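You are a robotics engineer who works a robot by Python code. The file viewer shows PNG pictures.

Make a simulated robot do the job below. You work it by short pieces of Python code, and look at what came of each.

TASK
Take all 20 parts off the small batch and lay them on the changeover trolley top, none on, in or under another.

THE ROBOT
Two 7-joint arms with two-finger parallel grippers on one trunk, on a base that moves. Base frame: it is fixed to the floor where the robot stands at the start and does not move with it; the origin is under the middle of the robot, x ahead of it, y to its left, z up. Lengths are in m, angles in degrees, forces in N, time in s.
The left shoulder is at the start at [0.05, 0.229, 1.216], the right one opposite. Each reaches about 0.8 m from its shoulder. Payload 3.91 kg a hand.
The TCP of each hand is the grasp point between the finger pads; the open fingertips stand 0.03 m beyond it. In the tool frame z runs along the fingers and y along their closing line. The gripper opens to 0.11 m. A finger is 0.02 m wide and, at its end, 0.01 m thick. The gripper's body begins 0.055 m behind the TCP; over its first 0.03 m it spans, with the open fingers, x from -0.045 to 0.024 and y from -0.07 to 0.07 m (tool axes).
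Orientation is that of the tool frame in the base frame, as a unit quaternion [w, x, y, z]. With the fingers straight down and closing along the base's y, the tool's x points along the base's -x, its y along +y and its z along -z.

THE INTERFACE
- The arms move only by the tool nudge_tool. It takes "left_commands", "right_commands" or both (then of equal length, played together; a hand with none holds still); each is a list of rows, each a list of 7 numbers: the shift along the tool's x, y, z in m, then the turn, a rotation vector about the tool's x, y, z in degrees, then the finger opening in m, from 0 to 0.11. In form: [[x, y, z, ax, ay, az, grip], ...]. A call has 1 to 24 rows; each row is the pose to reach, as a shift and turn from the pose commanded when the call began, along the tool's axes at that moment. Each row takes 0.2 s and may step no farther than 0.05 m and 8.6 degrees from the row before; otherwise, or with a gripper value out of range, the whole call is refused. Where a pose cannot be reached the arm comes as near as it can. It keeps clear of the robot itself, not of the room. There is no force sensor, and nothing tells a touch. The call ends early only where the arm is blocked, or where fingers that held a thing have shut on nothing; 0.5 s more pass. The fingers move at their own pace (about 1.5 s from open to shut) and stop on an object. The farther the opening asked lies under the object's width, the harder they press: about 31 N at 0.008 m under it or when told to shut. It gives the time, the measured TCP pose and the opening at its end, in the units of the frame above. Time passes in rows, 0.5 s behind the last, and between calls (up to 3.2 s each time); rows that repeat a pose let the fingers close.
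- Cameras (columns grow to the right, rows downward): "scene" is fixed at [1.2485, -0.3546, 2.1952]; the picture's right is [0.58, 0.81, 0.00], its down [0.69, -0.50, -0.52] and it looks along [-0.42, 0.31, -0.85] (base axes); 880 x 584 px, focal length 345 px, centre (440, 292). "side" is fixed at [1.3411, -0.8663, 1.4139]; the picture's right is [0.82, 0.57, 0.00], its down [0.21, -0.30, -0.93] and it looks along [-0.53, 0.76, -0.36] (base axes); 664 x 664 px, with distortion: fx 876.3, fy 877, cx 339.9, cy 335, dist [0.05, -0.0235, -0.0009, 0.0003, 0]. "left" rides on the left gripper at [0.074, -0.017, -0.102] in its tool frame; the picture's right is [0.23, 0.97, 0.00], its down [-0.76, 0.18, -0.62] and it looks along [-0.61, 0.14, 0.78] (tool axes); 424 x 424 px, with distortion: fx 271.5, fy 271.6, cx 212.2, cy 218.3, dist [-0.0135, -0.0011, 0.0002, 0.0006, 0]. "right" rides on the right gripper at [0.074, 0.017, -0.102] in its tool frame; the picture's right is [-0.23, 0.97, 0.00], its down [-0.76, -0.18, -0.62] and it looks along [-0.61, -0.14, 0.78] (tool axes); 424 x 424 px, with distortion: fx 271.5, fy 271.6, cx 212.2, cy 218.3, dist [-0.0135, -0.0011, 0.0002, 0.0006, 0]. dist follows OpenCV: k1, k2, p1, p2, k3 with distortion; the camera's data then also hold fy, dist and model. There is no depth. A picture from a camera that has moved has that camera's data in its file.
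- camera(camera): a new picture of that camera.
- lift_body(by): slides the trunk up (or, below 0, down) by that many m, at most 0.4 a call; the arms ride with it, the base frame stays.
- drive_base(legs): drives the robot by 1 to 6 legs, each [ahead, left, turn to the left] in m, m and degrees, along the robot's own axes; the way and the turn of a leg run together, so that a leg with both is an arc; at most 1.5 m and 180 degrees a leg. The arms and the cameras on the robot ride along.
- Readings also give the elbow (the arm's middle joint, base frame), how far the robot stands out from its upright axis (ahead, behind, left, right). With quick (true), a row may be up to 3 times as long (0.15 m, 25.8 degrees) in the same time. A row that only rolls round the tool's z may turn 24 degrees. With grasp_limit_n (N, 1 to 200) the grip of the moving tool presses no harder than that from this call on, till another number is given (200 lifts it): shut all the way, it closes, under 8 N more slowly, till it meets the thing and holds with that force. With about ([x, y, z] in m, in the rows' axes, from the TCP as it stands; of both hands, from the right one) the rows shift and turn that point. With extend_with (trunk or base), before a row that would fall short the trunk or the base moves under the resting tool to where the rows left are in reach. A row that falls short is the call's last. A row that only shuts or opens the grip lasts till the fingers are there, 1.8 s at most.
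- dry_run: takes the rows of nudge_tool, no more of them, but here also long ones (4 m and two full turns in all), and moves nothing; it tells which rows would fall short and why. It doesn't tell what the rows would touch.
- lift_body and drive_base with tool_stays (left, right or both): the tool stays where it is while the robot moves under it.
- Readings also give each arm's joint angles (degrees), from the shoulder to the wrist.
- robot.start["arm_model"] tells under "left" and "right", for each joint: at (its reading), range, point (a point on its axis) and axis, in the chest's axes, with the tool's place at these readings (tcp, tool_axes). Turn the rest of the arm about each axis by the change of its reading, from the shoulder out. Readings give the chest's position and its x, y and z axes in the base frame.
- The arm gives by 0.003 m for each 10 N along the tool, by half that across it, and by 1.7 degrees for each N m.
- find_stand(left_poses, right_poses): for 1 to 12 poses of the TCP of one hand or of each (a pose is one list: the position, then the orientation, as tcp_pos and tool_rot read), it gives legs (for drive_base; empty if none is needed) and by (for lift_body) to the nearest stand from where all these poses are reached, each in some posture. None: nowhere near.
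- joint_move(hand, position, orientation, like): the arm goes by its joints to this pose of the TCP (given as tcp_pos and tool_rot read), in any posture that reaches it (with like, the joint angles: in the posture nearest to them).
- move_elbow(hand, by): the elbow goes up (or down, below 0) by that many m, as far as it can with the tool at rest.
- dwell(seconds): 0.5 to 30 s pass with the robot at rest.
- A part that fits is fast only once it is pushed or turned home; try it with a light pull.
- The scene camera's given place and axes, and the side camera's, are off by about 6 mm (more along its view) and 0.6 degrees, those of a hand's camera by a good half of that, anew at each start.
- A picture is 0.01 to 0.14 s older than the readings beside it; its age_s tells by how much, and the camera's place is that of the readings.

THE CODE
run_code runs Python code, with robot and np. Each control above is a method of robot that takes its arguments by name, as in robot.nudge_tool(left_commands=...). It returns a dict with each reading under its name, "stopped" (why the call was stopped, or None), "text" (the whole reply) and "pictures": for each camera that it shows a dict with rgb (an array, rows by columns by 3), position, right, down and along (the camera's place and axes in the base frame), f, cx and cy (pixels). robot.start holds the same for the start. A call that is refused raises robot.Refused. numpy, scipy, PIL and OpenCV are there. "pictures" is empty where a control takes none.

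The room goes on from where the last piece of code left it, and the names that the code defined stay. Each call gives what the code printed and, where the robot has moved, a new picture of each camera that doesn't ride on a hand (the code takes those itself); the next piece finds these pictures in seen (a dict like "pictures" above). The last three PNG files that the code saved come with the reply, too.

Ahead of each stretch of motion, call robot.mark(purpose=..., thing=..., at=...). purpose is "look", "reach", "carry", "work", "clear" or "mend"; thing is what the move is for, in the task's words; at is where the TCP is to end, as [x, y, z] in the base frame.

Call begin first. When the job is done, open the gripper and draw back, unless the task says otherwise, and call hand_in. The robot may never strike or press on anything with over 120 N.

Request:
begin()

```text
The code runs in /workdir/runs/start0.
time: 0.0
left_tcp_pos: [0.2515, 0.3311, 1.135]
left_tool_rot: [0.0, 0.0, 1.0, 0.001]
left_finger_gap: 0.1099
left_joint angles: [29.3, 107.1, -8.5, 139.0, -63.8, 92.5, -136.1]
left_elbow: [0.0232, 0.5259, 1.3047]
right_tcp_pos: [0.416, 0.023, 1.1252]
right_tool_rot: [0.0, -0.001, 1.0, 0.0]
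right_finger_gap: 0.1102
right_joint angles: [98.4, 10.8, -82.1, 91.4, -81.4, 99.2, -98.1]
right_elbow: [0.3539, -0.2671, 1.2654]
trunk travel left (down, up): [-0.436, 0.067]
robot x, y, heading: [0.0019, 0.0005, -0.2]
stands out: [0.461, 0.295, 0.598, 0.323]
chest position: [-0.0002, 0.0004, 1.2157]
chest axes: [[1.0, 0.0, 0.0], [0.0, 1.0, 0.0], [0.0, 0.0, 1.0]]
at 0 s; pictures: scene, side
```

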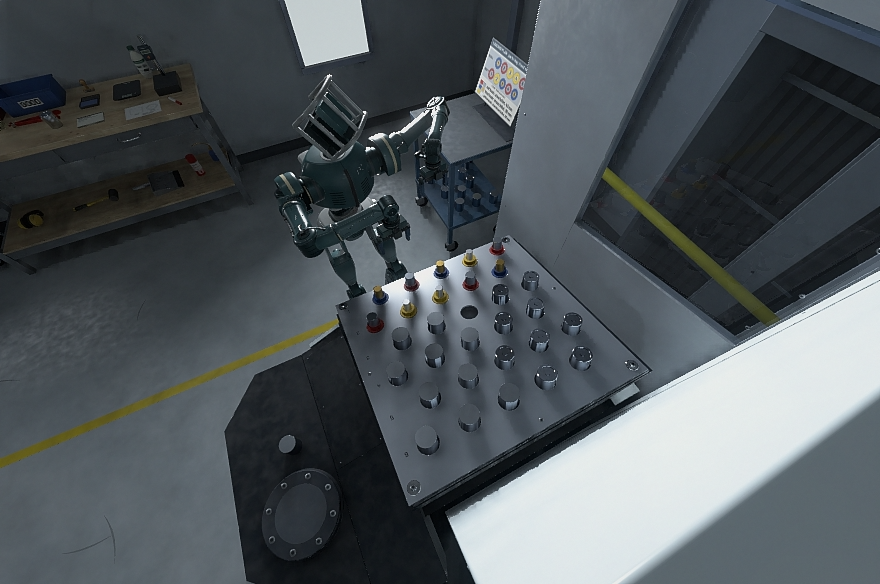

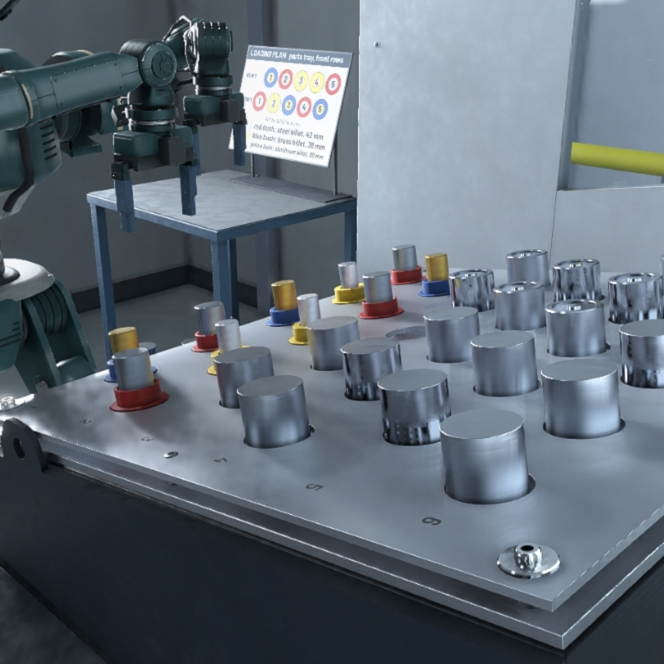

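```python
from PIL import Image
import cv2, os
print(os.getcwd())
print(robot.start.keys())
print(robot.start['arm_model'])
P=robot.start['pictures']
for k,v in P.items():
    print(k,{a:b for a,b in v.items() if a!='rgb'})
def crop(rgb,box,s,name):
    im=Image.fromarray(rgb).crop(box); im=im.resize((int(im.width*s),int(im.height*s)),Image.LANCZOS); im.save(name)
crop(P['scene']['rgb'],(320,200,560,360),5,'a.png')
crop(P['side']['rgb'],(220,30,380,190),6,'b.png')
crop(P['scene']['rgb'],(380,20,560,260),5,'c.png')
```

```text
/workdir/runs/start0
dict_keys(['stopped', 'text', 'time', 'left_tcp_pos', 'left_tool_rot', 'left_finger_gap', 'left_joint angles', 'left_elbow', 'right_tcp_pos', 'right_tool_rot', 'right_finger_gap', 'right_joint angles', 'right_elbow', 'trunk travel left (down, up)', 'robot x, y, heading', 'stands out', 'chest position', 'chest axes', 'pictures', 'arm_model'])
{'left': {'at': [29.34, 107.14, -8.5, 138.98, -63.78, 92.49, -136.12], 'range': [[-66.0, 170.0], [-23.0, 147.0], [-147.0, 147.0], [2.0, 144.0], [-164.0, 164.0], [-115.0, 115.0], [-172.0, 172.0]], 'point': [[0.05, 0.1646, 0.0], [0.05, 0.229, 0.0], [0.0366, 0.3179, 0.0239], [0.0239, 0.5261, 0.0869], [0.1052, 0.4728, 0.0999], [0.2521, 0.3316, 0.1087], [0.2521, 0.3316, 0.0537]], 'axis': [[0.0, -1.0, 0.0], [0.8717, 0.0, 0.49], [0.1444, -0.9556, -0.2569], [0.3342, 0.2914, -0.8963], [-0.7202, 0.6924, -0.0434], [0.6931, 0.7209, 0.0], [0.0001, 0.0, 1.0]], 'slides': [False, False, False, False, False, False, False], 'tcp': [0.2521, 0.3316, -0.0813], 'tool_axes': [[-1.0, 0.0, 0.0001], [0.0, 1.0, 0.0], [-0.0001, 0.0, -1.0]]}, 'right': {'at': [98.41, 10.75, -82.1, 91.37, -81.43, 99.16, -98.1], 'range': [[-66.0, 170.0], [-23.0, 147.0], [-147.0, 147.0], [2.0, 144.0], [-164.0, 164.0], [-115.0, 115.0], [-172.0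, 172.0]], 'point': [[0.05, -0.1646, 0.0], [0.05, -0.229, 0.0], [0.1404, -0.2464, 0.0134], [0.3545, -0.2674, 0.0478], [0.3874, -0.1768, 0.066], [0.4159, 0.0226, 0.0986], [0.4159, 0.0226, 0.0436]], 'axis': [[0.0, -1.0, 0.0], [0.1462, 0.0, -0.9893], [0.9719, -0.1866, 0.1437], [-0.1702, -0.1349, 0.9761], [0.1394, 0.9773, 0.1594], [-0.99, 0.1413, -0.0003], [0.0004, 0.0002, -1.0]], 'slides': [False, False, False, False, False, False, False], 'tcp': [0.4159, 0.0226, -0.0914], 'tool_axes': [[-1.0, 0.0003, -0.0004], [0.0003, 1.0, 0.0002], [0.0004, 0.0002, -1.0]]}}
scene {'position': array([ 1.2485, -0.3546,  2.1952]), 'right': array([0.584 , 0.8117, 0.    ]), 'down': array([ 0.6917, -0.4977, -0.5234]), 'along': array([-0.4248,  0.3057, -0.8521]), 'f': 344.6, 'cx': 440.0, 'cy': 292.0, 'age_s': 0.035}
right {'position': array([0.3407, 0.0393, 1.2254]), 'right': array([0.2269, 0.9739, 0.0018]), 'down': array([ 0.7616, -0.1785,  0.6228]), 'along': array([ 0.6069, -0.14  , -0.7823]), 'f': 271.5, 'cx': 212.2, 'cy': 218.3, 'fy': 271.6, 'dist': array([-0.0135, -0.0011,  0.0002,  0.0006,  0.    ]), 'model': 'radial', 'age_s': 0.049}
left {'position': array([0.1796, 0.3144, 1.2384]), 'right': array([-0.2265,  0.974 , -0.0012]), 'down': array([0.7615, 0.1779, 0.6232]), 'along': array([ 0.6072,  0.1403, -0.7821]), 'f': 271.5, 'cx': 212.2, 'cy': 218.3, 'fy': 271.6, 'dist': array([-0.0135, -0.0011,  0.0002,  0.0006,  0.    ]), 'model': 'radial', 'age_s': 0.051}
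side {'position': array([ 1.3411, -0.8663,  1.4139]), 'right': array([0.821 , 0.5709, 0.    ]), 'down': array([ 0.2082, -0.2994, -0.9311]), 'along': array([-0.5316,  0.7645, -0.3646]), 'f': 876.3, 'cx': 339.9, 'cy': 335.0, 'fy': 877.0, 'dist': array([ 0.05  , -0.0235, -0.0009,  0.0003,  0.    ]), 'model': 'radial', 'age_s': 0.069}
at 0 s; pictures: a.png, b.png, c.png
```

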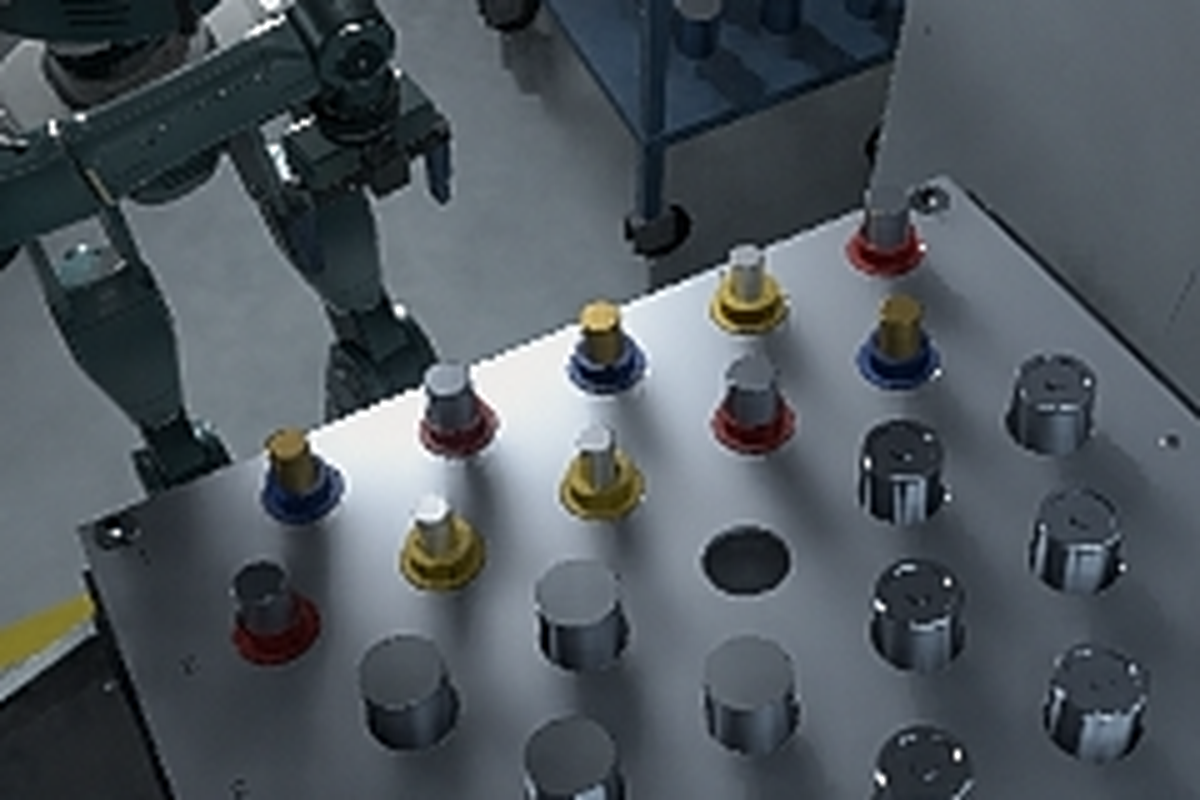

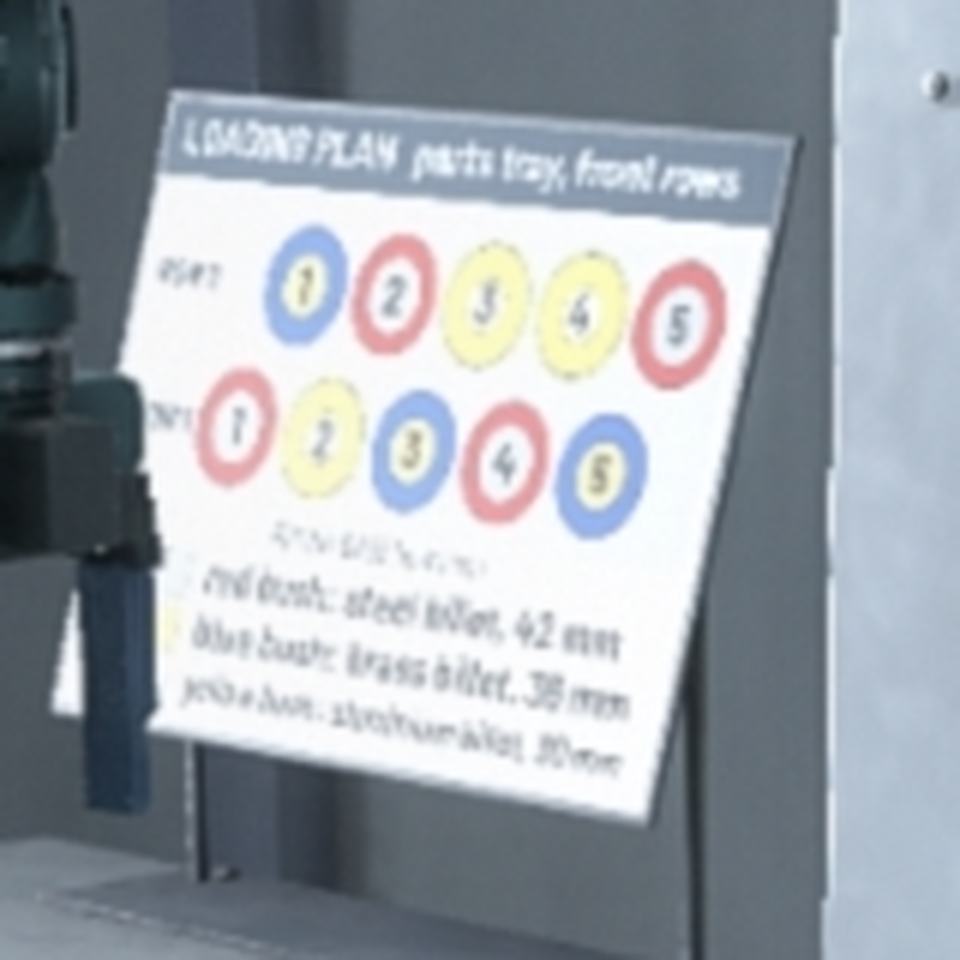

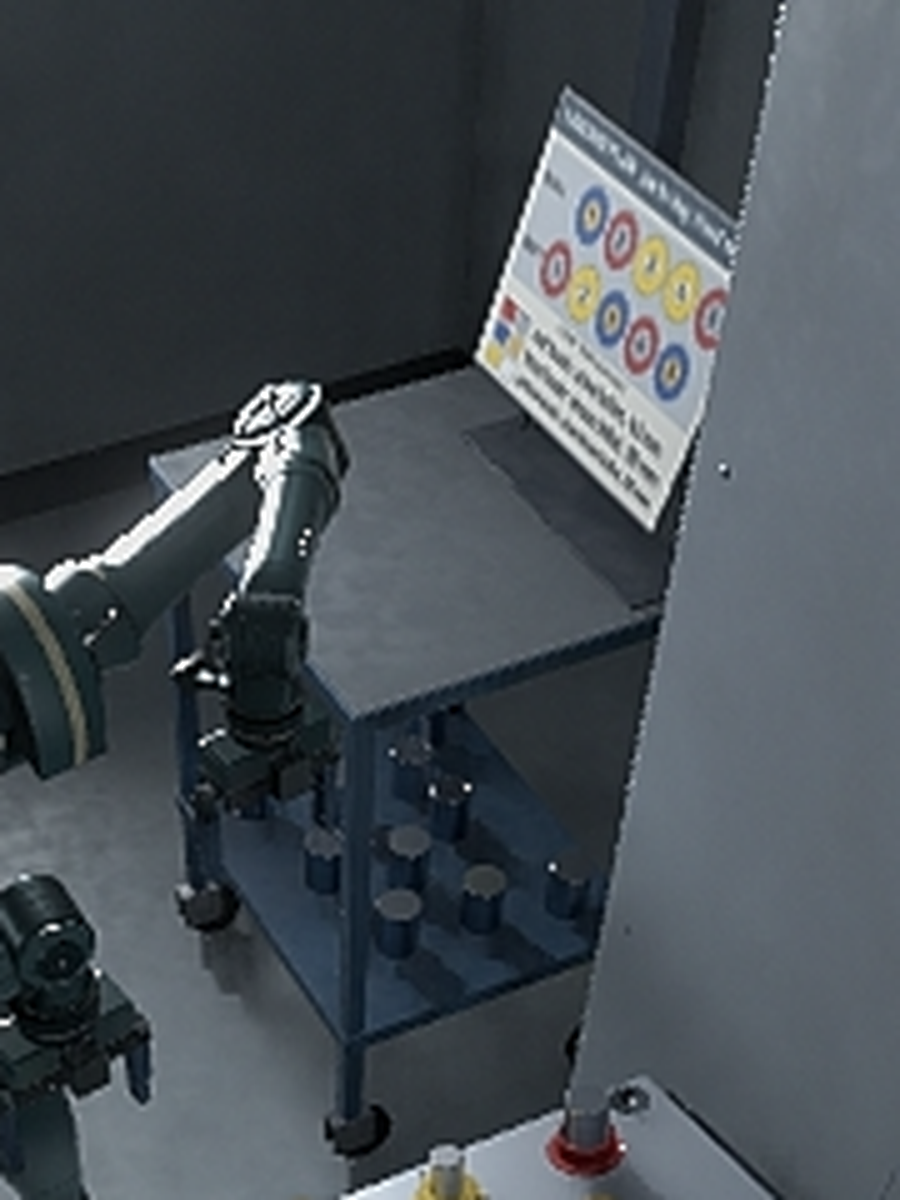

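```python
crop(P['right']['rgb'],(0,0,424,424),2.3,'a.png')
crop(P['left']['rgb'],(0,0,424,424),2.3,'b.png')
crop(P['side']['rgb'],(80,220,480,440),3.5,'c.png')
```

```text
at 0 s; pictures: a.png, b.png, c.png
```

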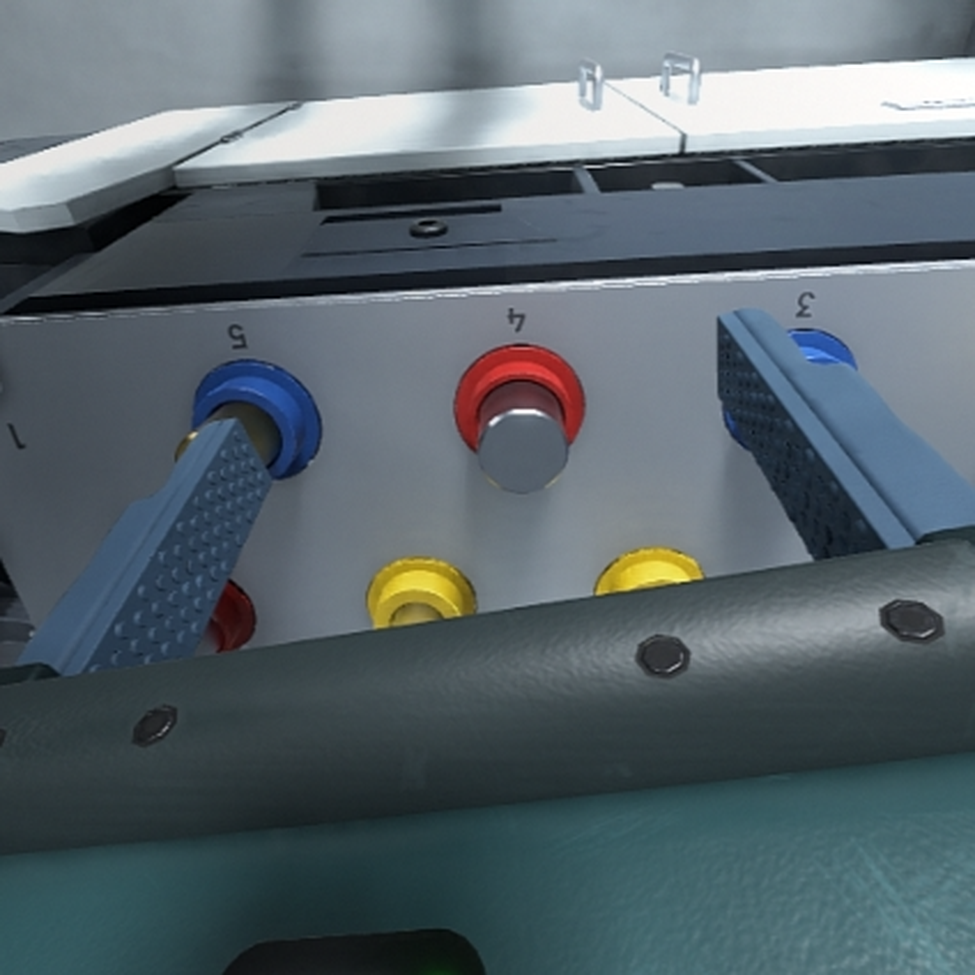

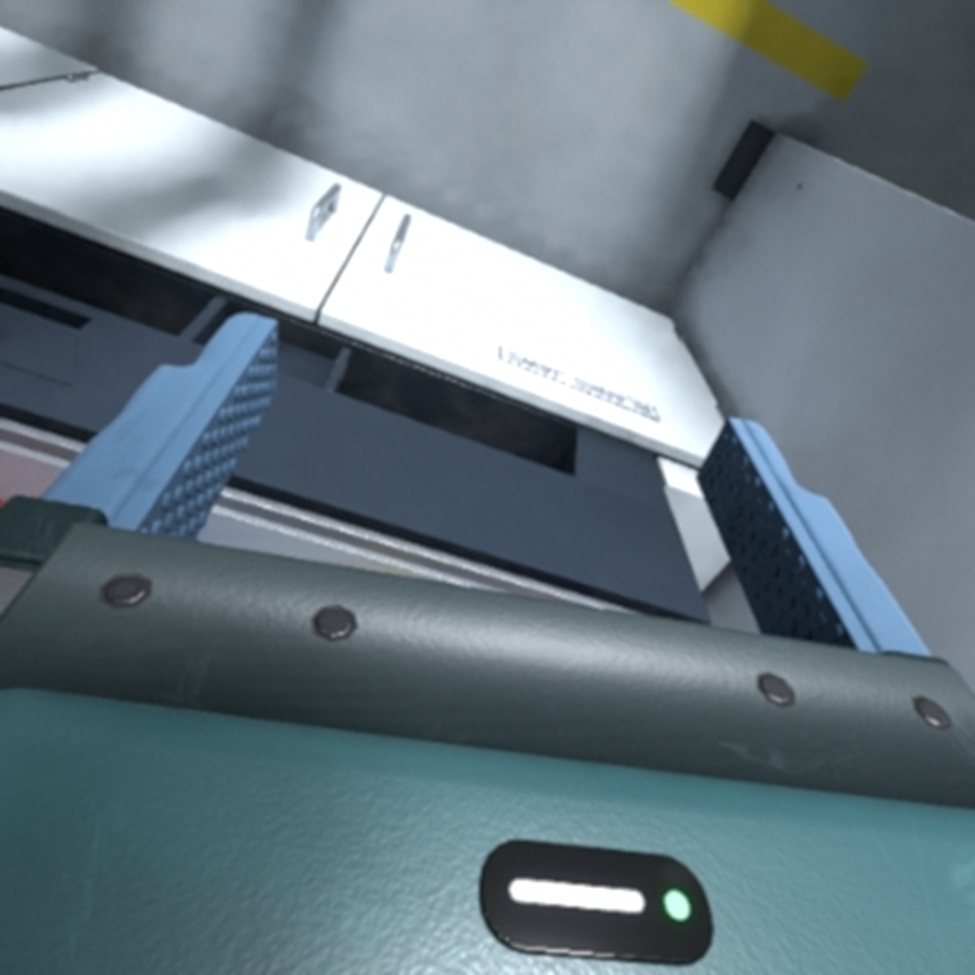

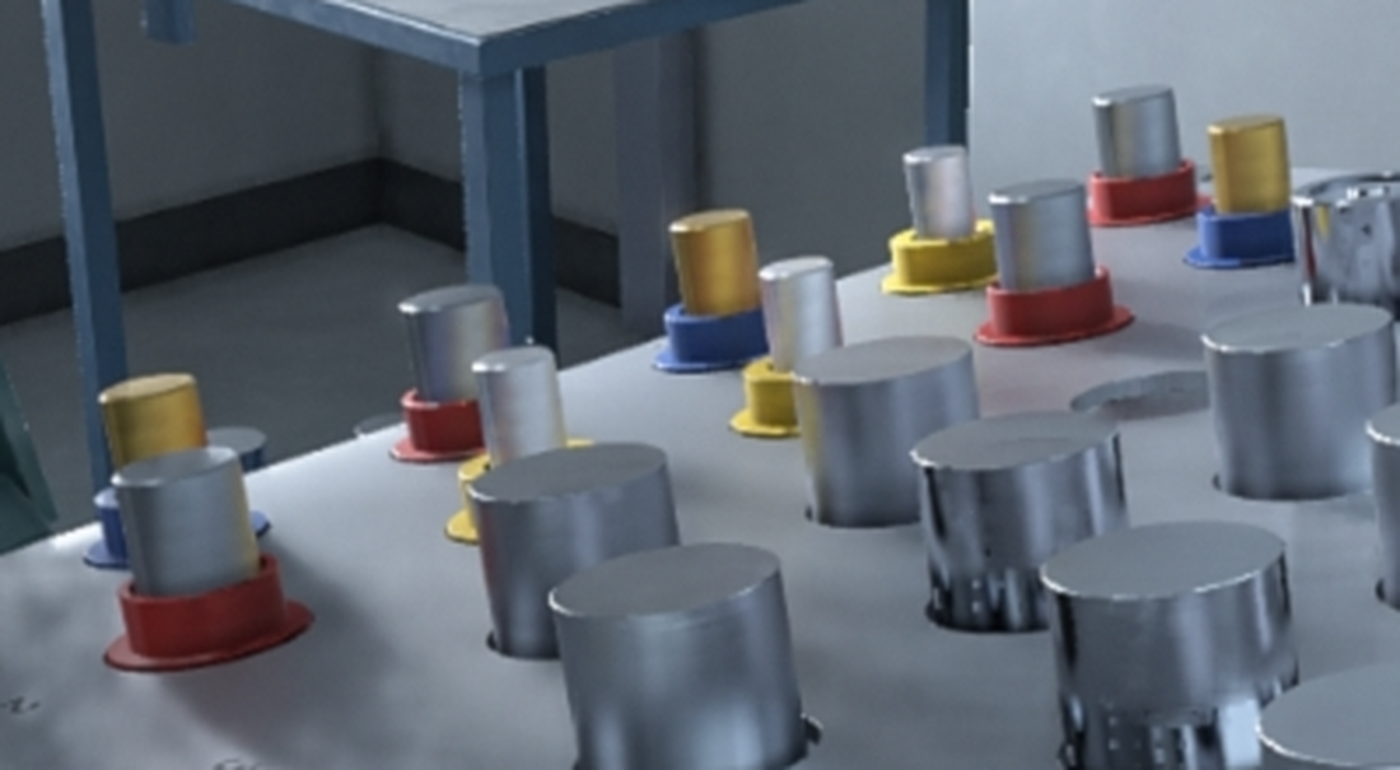

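```python
from scipy.spatial.transform import Rotation as Rot
from scipy.optimize import least_squares
def camR(c):
    R=np.array([c['right'],c['down'],c['along']],float)
    U,_,Vt=np.linalg.svd(R); return U@Vt
def K(c): return np.array([[c['f'],0,c['cx']],[0,c.get('fy',c['f']),c['cy']],[0,0,1.]])
def D(c): return np.array(c.get('dist',np.zeros(5)),float)
def ray(c,uv):
    p=cv2.undistortPoints(np.array([[uv]],float),K(c),D(c))[0,0]
    d=camR(c).T@np.array([p[0],p[1],1]); return np.array(c['position']),d/np.linalg.norm(d)
def proj(c,X):
    X=np.atleast_2d(np.array(X,float)); Y=(X-c['position'])@camR(c).T
    return cv2.projectPoints(Y,np.zeros(3),np.zeros(3),K(c),D(c))[0][:,0]
def onz(c,uv,z):
    o,d=ray(c,uv); return o+d*(z-o[2])/d[2]
def tri(obs):
    A=np.zeros((3,3));b=np.zeros(3);rs=[ray(c,uv) for c,uv in obs]
    for o,d in rs:
        M=np.eye(3)-np.outer(d,d);A+=M;b+=M@o
    X=np.linalg.solve(A,b)
    return X,[round(float(np.linalg.norm(np.cross(X-o,d))),4) for o,d in rs]
np.set_printoptions(precision=4,suppress=True,linewidth=150)
sc=lambda u,v:(320+u/5-.5,200+v/5-.5); sd=lambda u,v:(80+u/3.5-.5,220+v/3.5-.5)
tops={'15':((288,443),(148,387)),'14':((447,378),(450,298)),'13':((599,316),(710,220)),'12':((747,256),(934,154)),'11':((887,201),(1132,96)),
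'25':((260,583),(175,467)),'24':((432,510),(513,359)),'23':((595,438),(795,268)),'22':((752,372),(1037,192)),'21':((902,309),(1245,124))}
for k,(a,b) in tops.items():
    print(k,*tri([(P['scene'],sc(*a)),(P['side'],sd(*b))]))
print(tri([(P['scene'],sc(447,378)),(P['side'],sd(450,298)),(P['right'],(523/2.3-.5,450/2.3-.5))]))
s2=lambda u,v:(380+u/5-.5,20+v/5-.5)
print('trolley near', tri([(P['scene'],s2(355,720)),(P['side'],(217,231))]))
print('trolley left', tri([(P['scene'],s2(150,460)),(P['side'],(86.5,194))]))
crop(P['side']['rgb'],(70,130,380,270),4.5,'a.png')
crop(P['scene']['rgb'],(260,60,700,380),3,'b.png')
```

```text
15 [ 0.474  -0.1247  0.9872] [0.0052, 0.0052]
14 [0.4966 0.0187 0.9869] [0.0045, 0.0045]
13 [0.5203 0.1617 0.9877] [0.0035, 0.0035]
12 [0.5424 0.3077 0.9863] [0.0037, 0.0037]
11 [0.5672 0.4504 0.9863] [0.0033, 0.0033]
25 [ 0.587  -0.2119  1.0104] [0.0055, 0.0055]
24 [ 0.6104 -0.0677  1.0106] [0.0048, 0.0048]
23 [0.6316 0.0776 1.0102] [0.0038, 0.0038]
22 [0.655  0.2226 1.0094] [0.0034, 0.0034]
21 [0.6785 0.3671 1.0097] [0.0035, 0.0035]
(array([0.4976, 0.0183, 0.9878]), [0.0042, 0.0048, 0.0008])
trolley near (array([-0.1038,  0.6897,  0.8637]), [0.0043, 0.0043])
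trolley left (array([-0.689 ,  0.7822,  0.8643]), [0.0051, 0.0051])
at 0 s; pictures: a.png, b.png
```

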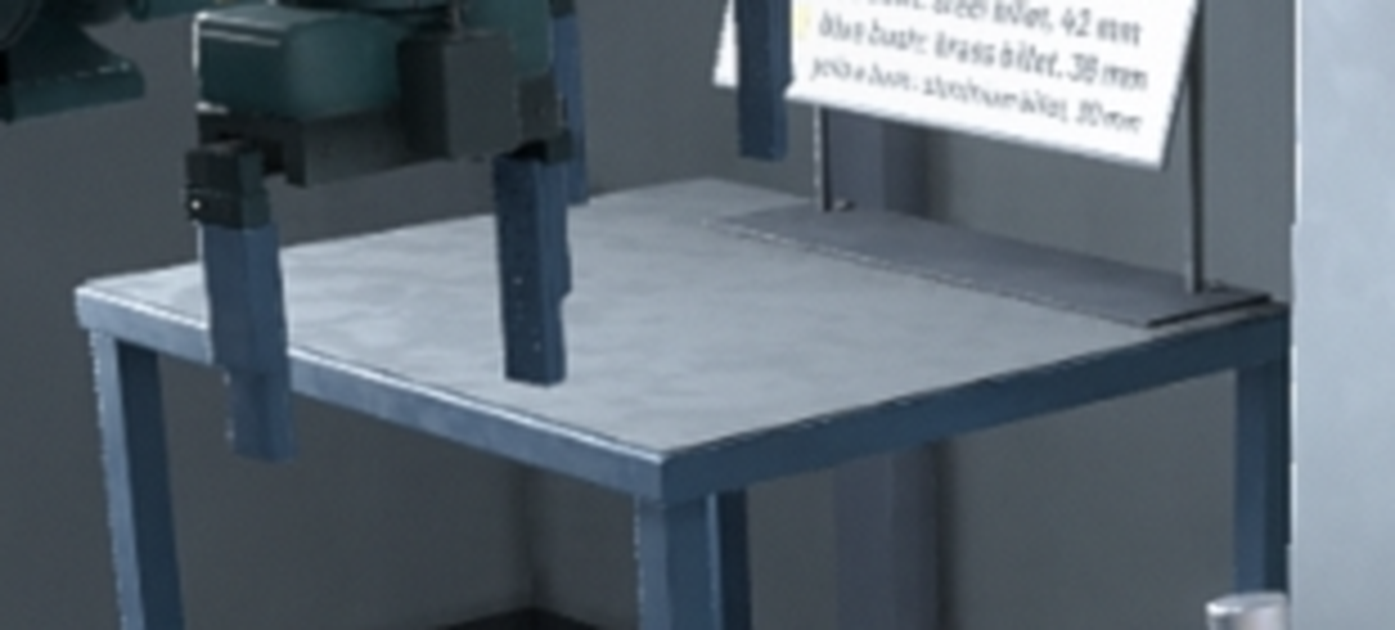

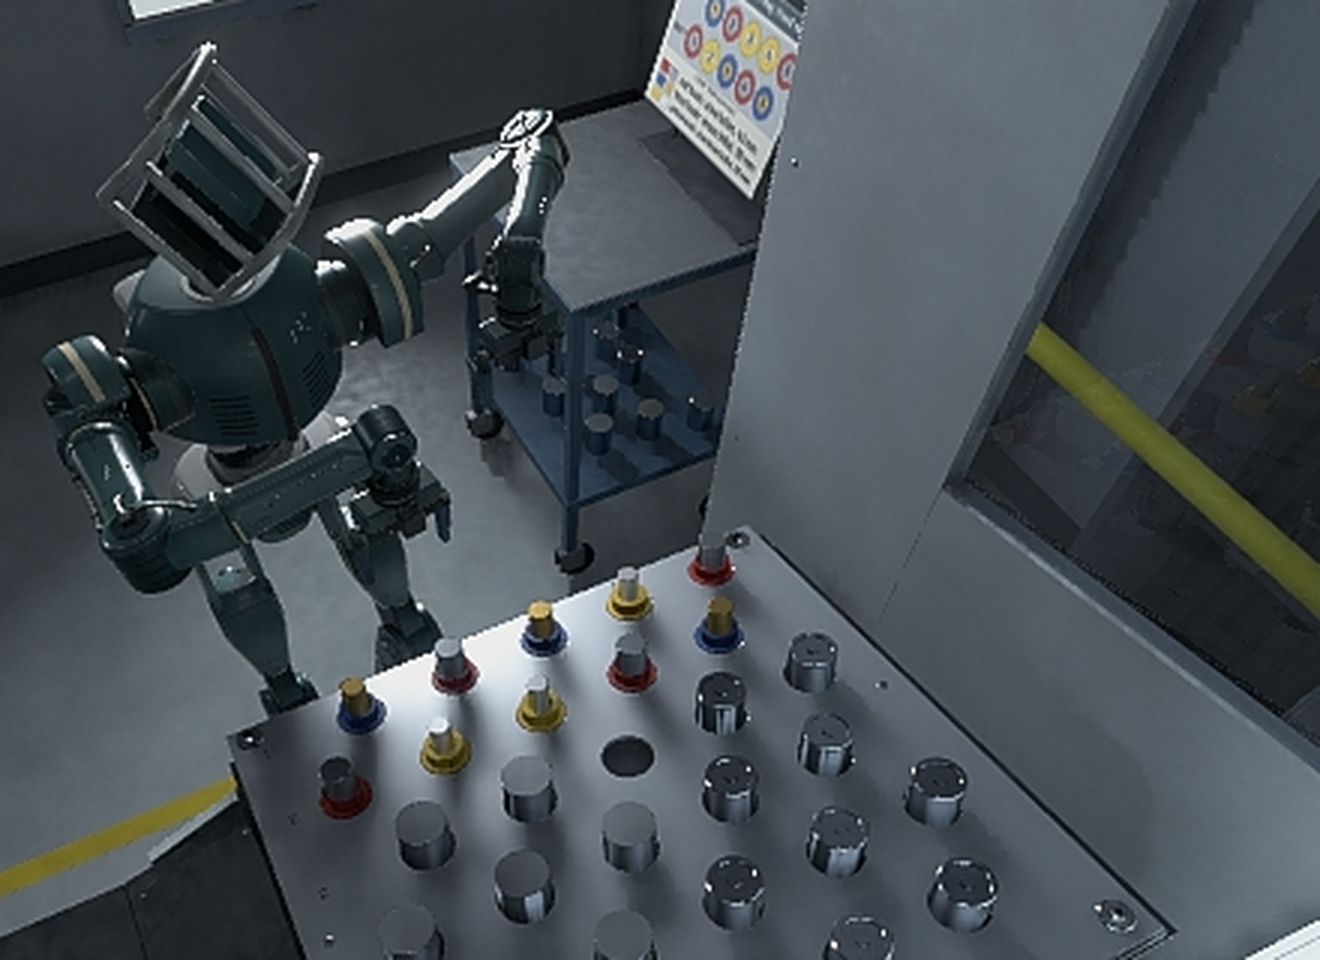

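```python
S,Sd=P['scene'],P['side']
th=np.radians(-9.1); U=np.array([np.cos(th),np.sin(th),0]); V=np.array([-np.sin(th),np.cos(th),0]); Z=np.array([0,0,1.])
uv=lambda X:np.array([X@U,X@V,X[2]])
s3=lambda u,v:(70+u/4.5-.5,130+v/4.5-.5)
for n,p in dict(near=(662,460),left=(76,288),farleft=(710,177),farright=(1290,303),plateFL=(703,220),plateFR=(1148,322),plateBR=(1270,295),postL=(825,210),postR=(1195,293)).items():
    X=onz(Sd,s3(*p),0.864); print(n,X,uv(X))
for n,p in dict(near=(355,720),left=(150,460),plateFL=(462,432),plateFR=(632,608)).items():
    X=onz(S,s2(*p),0.864); print('scene',n,X,uv(X))
sb=lambda u,v:(220+u/6-.5,30+v/6-.5)
for n,a,b in [('signBL',(476,358),(50,712)),('signBR',(652,532),(648,826)),('signTL',(567,87),(170,90))]:
    X,e=tri([(S,s2(*a)),(Sd,sb(*b))]); print(n,X,uv(X),e)
# machine corner
def vplane(c,p):
    o,d=ray(c,p); n=np.cross(d,Z); n/=np.linalg.norm(n); return n[:2],n@o
for ps,pd in [(s2(780,10),(359,20)),(s2(575,1080),(357,230))]:
    a,b=vplane(S,ps);c,d=vplane(Sd,pd); X=np.append(np.linalg.solve([a,c],[b,d]),0);print('machine',X,uv(X))
L=P['left']
for n,p in dict(mach=(775,135),cab=(675,320),cab2=(385,195),cab3=(0,28)).items():
    X=onz(L,(p[0]/2.3,p[1]/2.3),0.0); print(n,X,uv(X))
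X,e=tri([(S,sc(115,533)),(Sd,(8,402))]);print('tray corner bolt',X,uv(X),e)
X,e=tri([(S,(413.5,487)),(Sd,(527,549))]);print('tray corner bolt back',X,uv(X),e)
for k,(a,b) in tops.items(): print(k,uv(tri([(S,sc(*a)),(Sd,sd(*b))])[0]))
crop(P['right']['rgb'],(180,135,270,225),10,'a.png')
crop(P['side']['rgb'],(95,315,185,425),10,'b.png')
crop(P['side']['rgb'],(320,235,460,350),9,'c.png')
```

```text
near [-0.1055  0.684   0.864 ] [-0.2123  0.6587  0.864 ]
left [-0.7056  0.7894  0.864 ] [-0.8216  0.6678  0.864 ]
farleft [-0.6287  1.3124  0.864 ] [-0.8284  1.1965  0.864 ]
farright [-0.0428  1.2057  0.864 ] [-0.233   1.1838  0.864 ]
plateFL [-0.5267  1.1902  0.864 ] [-0.7083  1.0919  0.864 ]
plateFR [-0.0856  1.11    0.864 ] [-0.26    1.0825  0.864 ]
plateBR [-0.0665  1.2179  0.864 ] [-0.2583  1.1921  0.864 ]
postL [-0.4802  1.2668  0.864 ] [-0.6745  1.1749  0.864 ]
postR [-0.1096  1.1953  0.864 ] [-0.2972  1.1629  0.864 ]
scene near [-0.0989  0.691   0.864 ] [-0.207   0.6666  0.864 ]
scene left [-0.6835  0.7844  0.864 ] [-0.7989  0.6664  0.864 ]
scene plateFL [-0.4914  1.1639  0.864 ] [-0.6693  1.0715  0.864 ]
scene plateFR [-0.0679  1.0961  0.864 ] [-0.2404  1.0716  0.864 ]
signBL [-0.4893  1.171   0.9628] [-0.6684  1.0789  0.9628] [0.004, 0.004]
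signBR [-0.0704  1.1069  0.9605] [-0.2446  1.0818  0.9605] [0.0019, 0.0019]
signTL [-0.4635  1.2538  1.2592] [-0.656   1.1647  1.2592] [0.0043, 0.0043]
machine [0.2116 0.8308 0.    ] [0.0775 0.8538 0.    ]
machine [0.1674 0.8958 0.    ] [0.0236 0.911  0.    ]
mach [0.2348 0.8365 0.    ] [0.0995 0.8631 0.    ]
cab [0.5863 0.8028 0.    ] [0.452  0.8855 0.    ]
cab2 [0.4851 0.1904 0.    ] [0.4489 0.2647 0.    ]
cab3 [ 0.3739 -0.4448  0.    ] [ 0.4395 -0.3801  0.    ]
tray corner bolt [ 0.4291 -0.2776  0.9285] [ 0.4676 -0.2062  0.9285] [0.0056, 0.0056]
tray corner bolt back [ 1.1676 -0.3935  1.0709] [ 1.2151 -0.2039  1.0709] [0.0044, 0.0044]
15 [ 0.4877 -0.0482  0.9872]
14 [0.4874 0.097  0.9869]
13 [0.4881 0.242  0.9877]
12 [0.4869 0.3897 0.9863]
11 [0.4889 0.5345 0.9863]
25 [ 0.6131 -0.1164  1.0104]
24 [0.6134 0.0297 1.0106]
23 [0.6114 0.1765 1.0102]
22 [0.6116 0.3234 1.0094]
21 [0.612  0.4698 1.0097]
at 0 s; pictures: a.png, b.png, c.png
```

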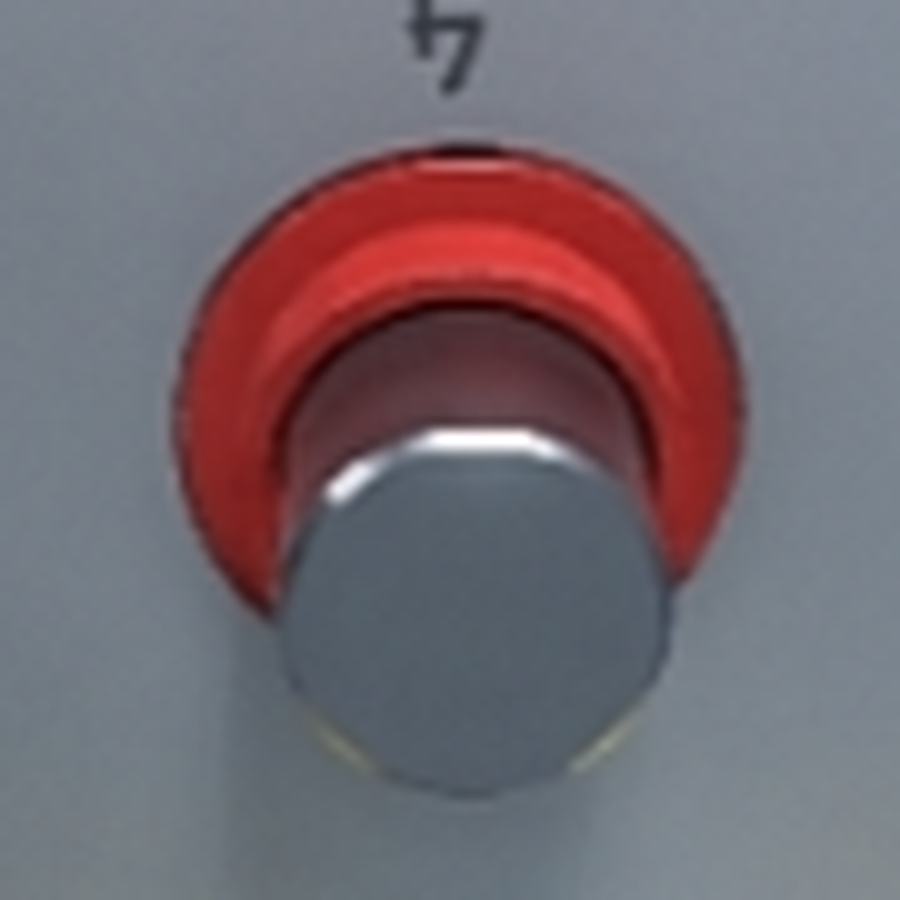

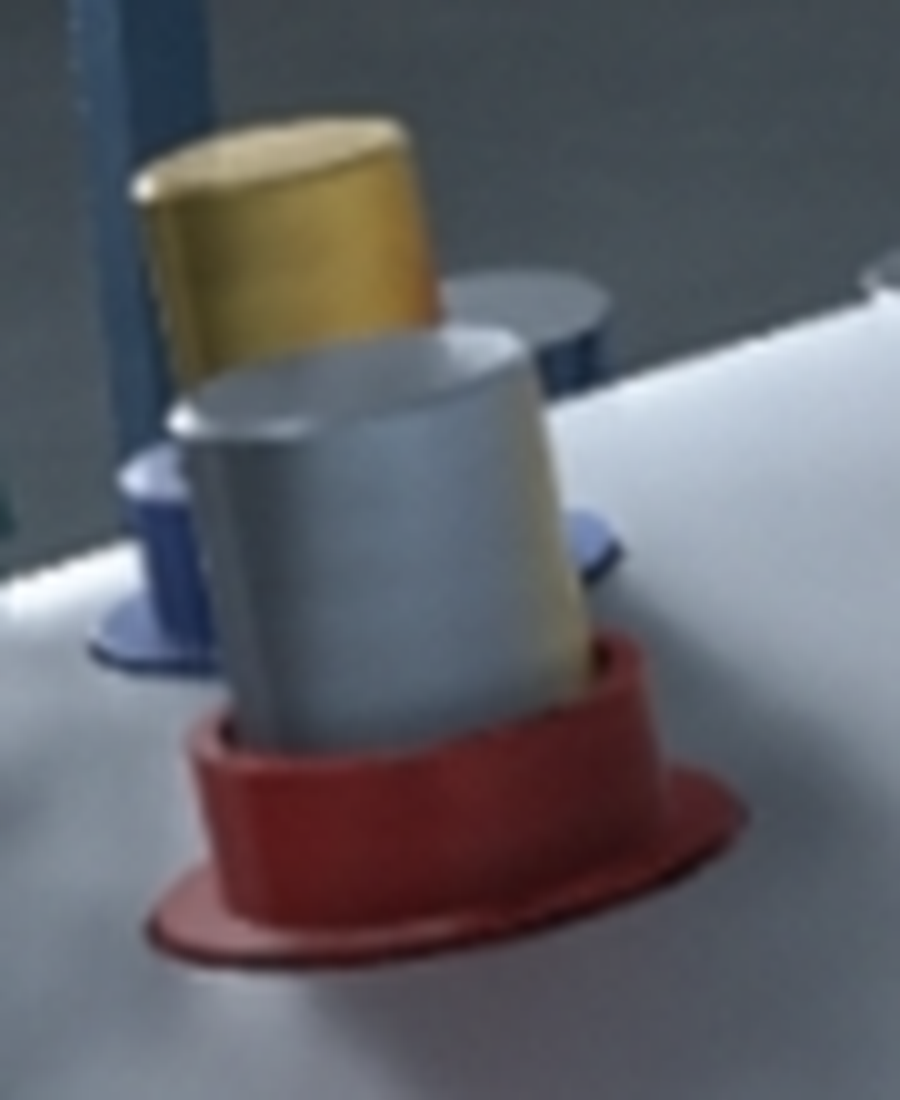

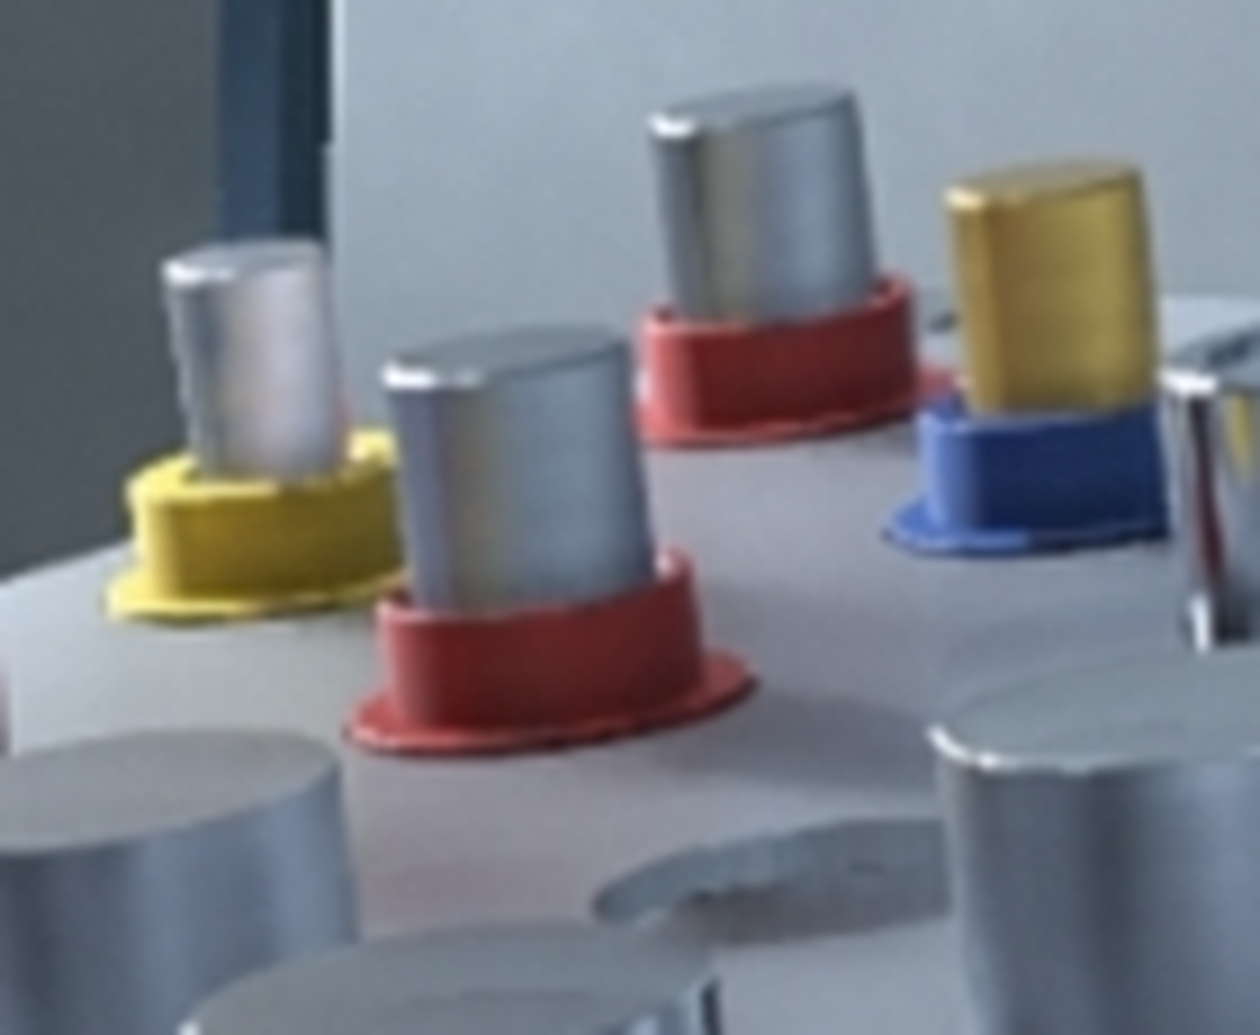

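```python
from PIL import ImageDraw
def q2R(q): return Rot.from_quat([q[1],q[2],q[3],q[0]]).as_matrix()
def R2q(R):
    q=Rot.from_matrix(R).as_quat(); return [q[3],q[0],q[1],q[2]]
def view(c,box,s,polys=(),pts=(),gain=1):
    rgb=c['rgb'] if gain==1 else (255*(c['rgb']/255.)**(1/gain)).astype(np.uint8)
    im=Image.fromarray(rgb).crop(box); im=im.resize((int(im.width*s),int(im.height*s)),Image.BICUBIC); d=ImageDraw.Draw(im)
    f=lambda p:((p[0]+.5-box[0])*s,(p[1]+.5-box[1])*s)
    for pl in polys: d.line([f(p) for p in proj(c,pl)],fill=(0,255,0),width=1)
    for X in pts:
        x,y=f(proj(c,X)[0]); d.ellipse([x-1.5,y-1.5,x+1.5,y+1.5],fill=(255,0,255))
    return im
def tile(ims,name,cols=2):
    w=max(i.width for i in ims);h=max(i.height for i in ims);rows=-(-len(ims)//cols)
    o=Image.new('RGB',(w*cols,h*rows))
    for k,i in enumerate(ims): o.paste(i,((k%cols)*w,(k//cols)*h))
    o.save(name)
st=robot.start
def fingers(r,h):
    p=np.array(r[h+'_tcp_pos']);R=q2R(r[h+'_tool_rot']);g=r[h+'_finger_gap']/2
    return [np.array([[.01,s*g,-.04],[.01,s*g,.03],[-.01,s*g,.03],[-.01,s*g,-.04]])@R.T+p for s in(-1,1)]
tile([view(P['right'],(20,170,140,290),6,fingers(st,'right'),gain=1.4),view(P['right'],(295,120,415,240),6,fingers(st,'right'),gain=1.4)],'a.png')
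tile([view(P['left'],(15,120,135,240),6,fingers(st,'left'),gain=1.4),view(P['left'],(290,170,410,290),6,fingers(st,'left'),gain=1.4)],'b.png')
tile([view(P['side'],(100,100,260,245),7,fingers(st,'left')+fingers(st,'right'),gain=1.4)],'c.png',1)
for h in('left','right'):
    R=q2R(st[h+'_tool_rot']);print(st[h+'_tool_rot'],R.T@(P[h]['position']-st[h+'_tcp_pos']),camR(P[h])@R)
```

```text
[0.0, 0.0, 1.0, 0.001] [ 0.0719 -0.0165 -0.1034] [[ 0.2265  0.974   0.0031]
 [-0.7616  0.1791 -0.6228]
 [-0.6072  0.1387  0.7823]]
[0.0, -0.001, 1.0, 0.0] [ 0.0753  0.0165 -0.1002] [[-0.2288  0.9735 -0.0018]
 [-0.7613 -0.1801 -0.6229]
 [-0.6067 -0.1412  0.7823]]
at 0 s; pictures: a.png, b.png, c.png
```

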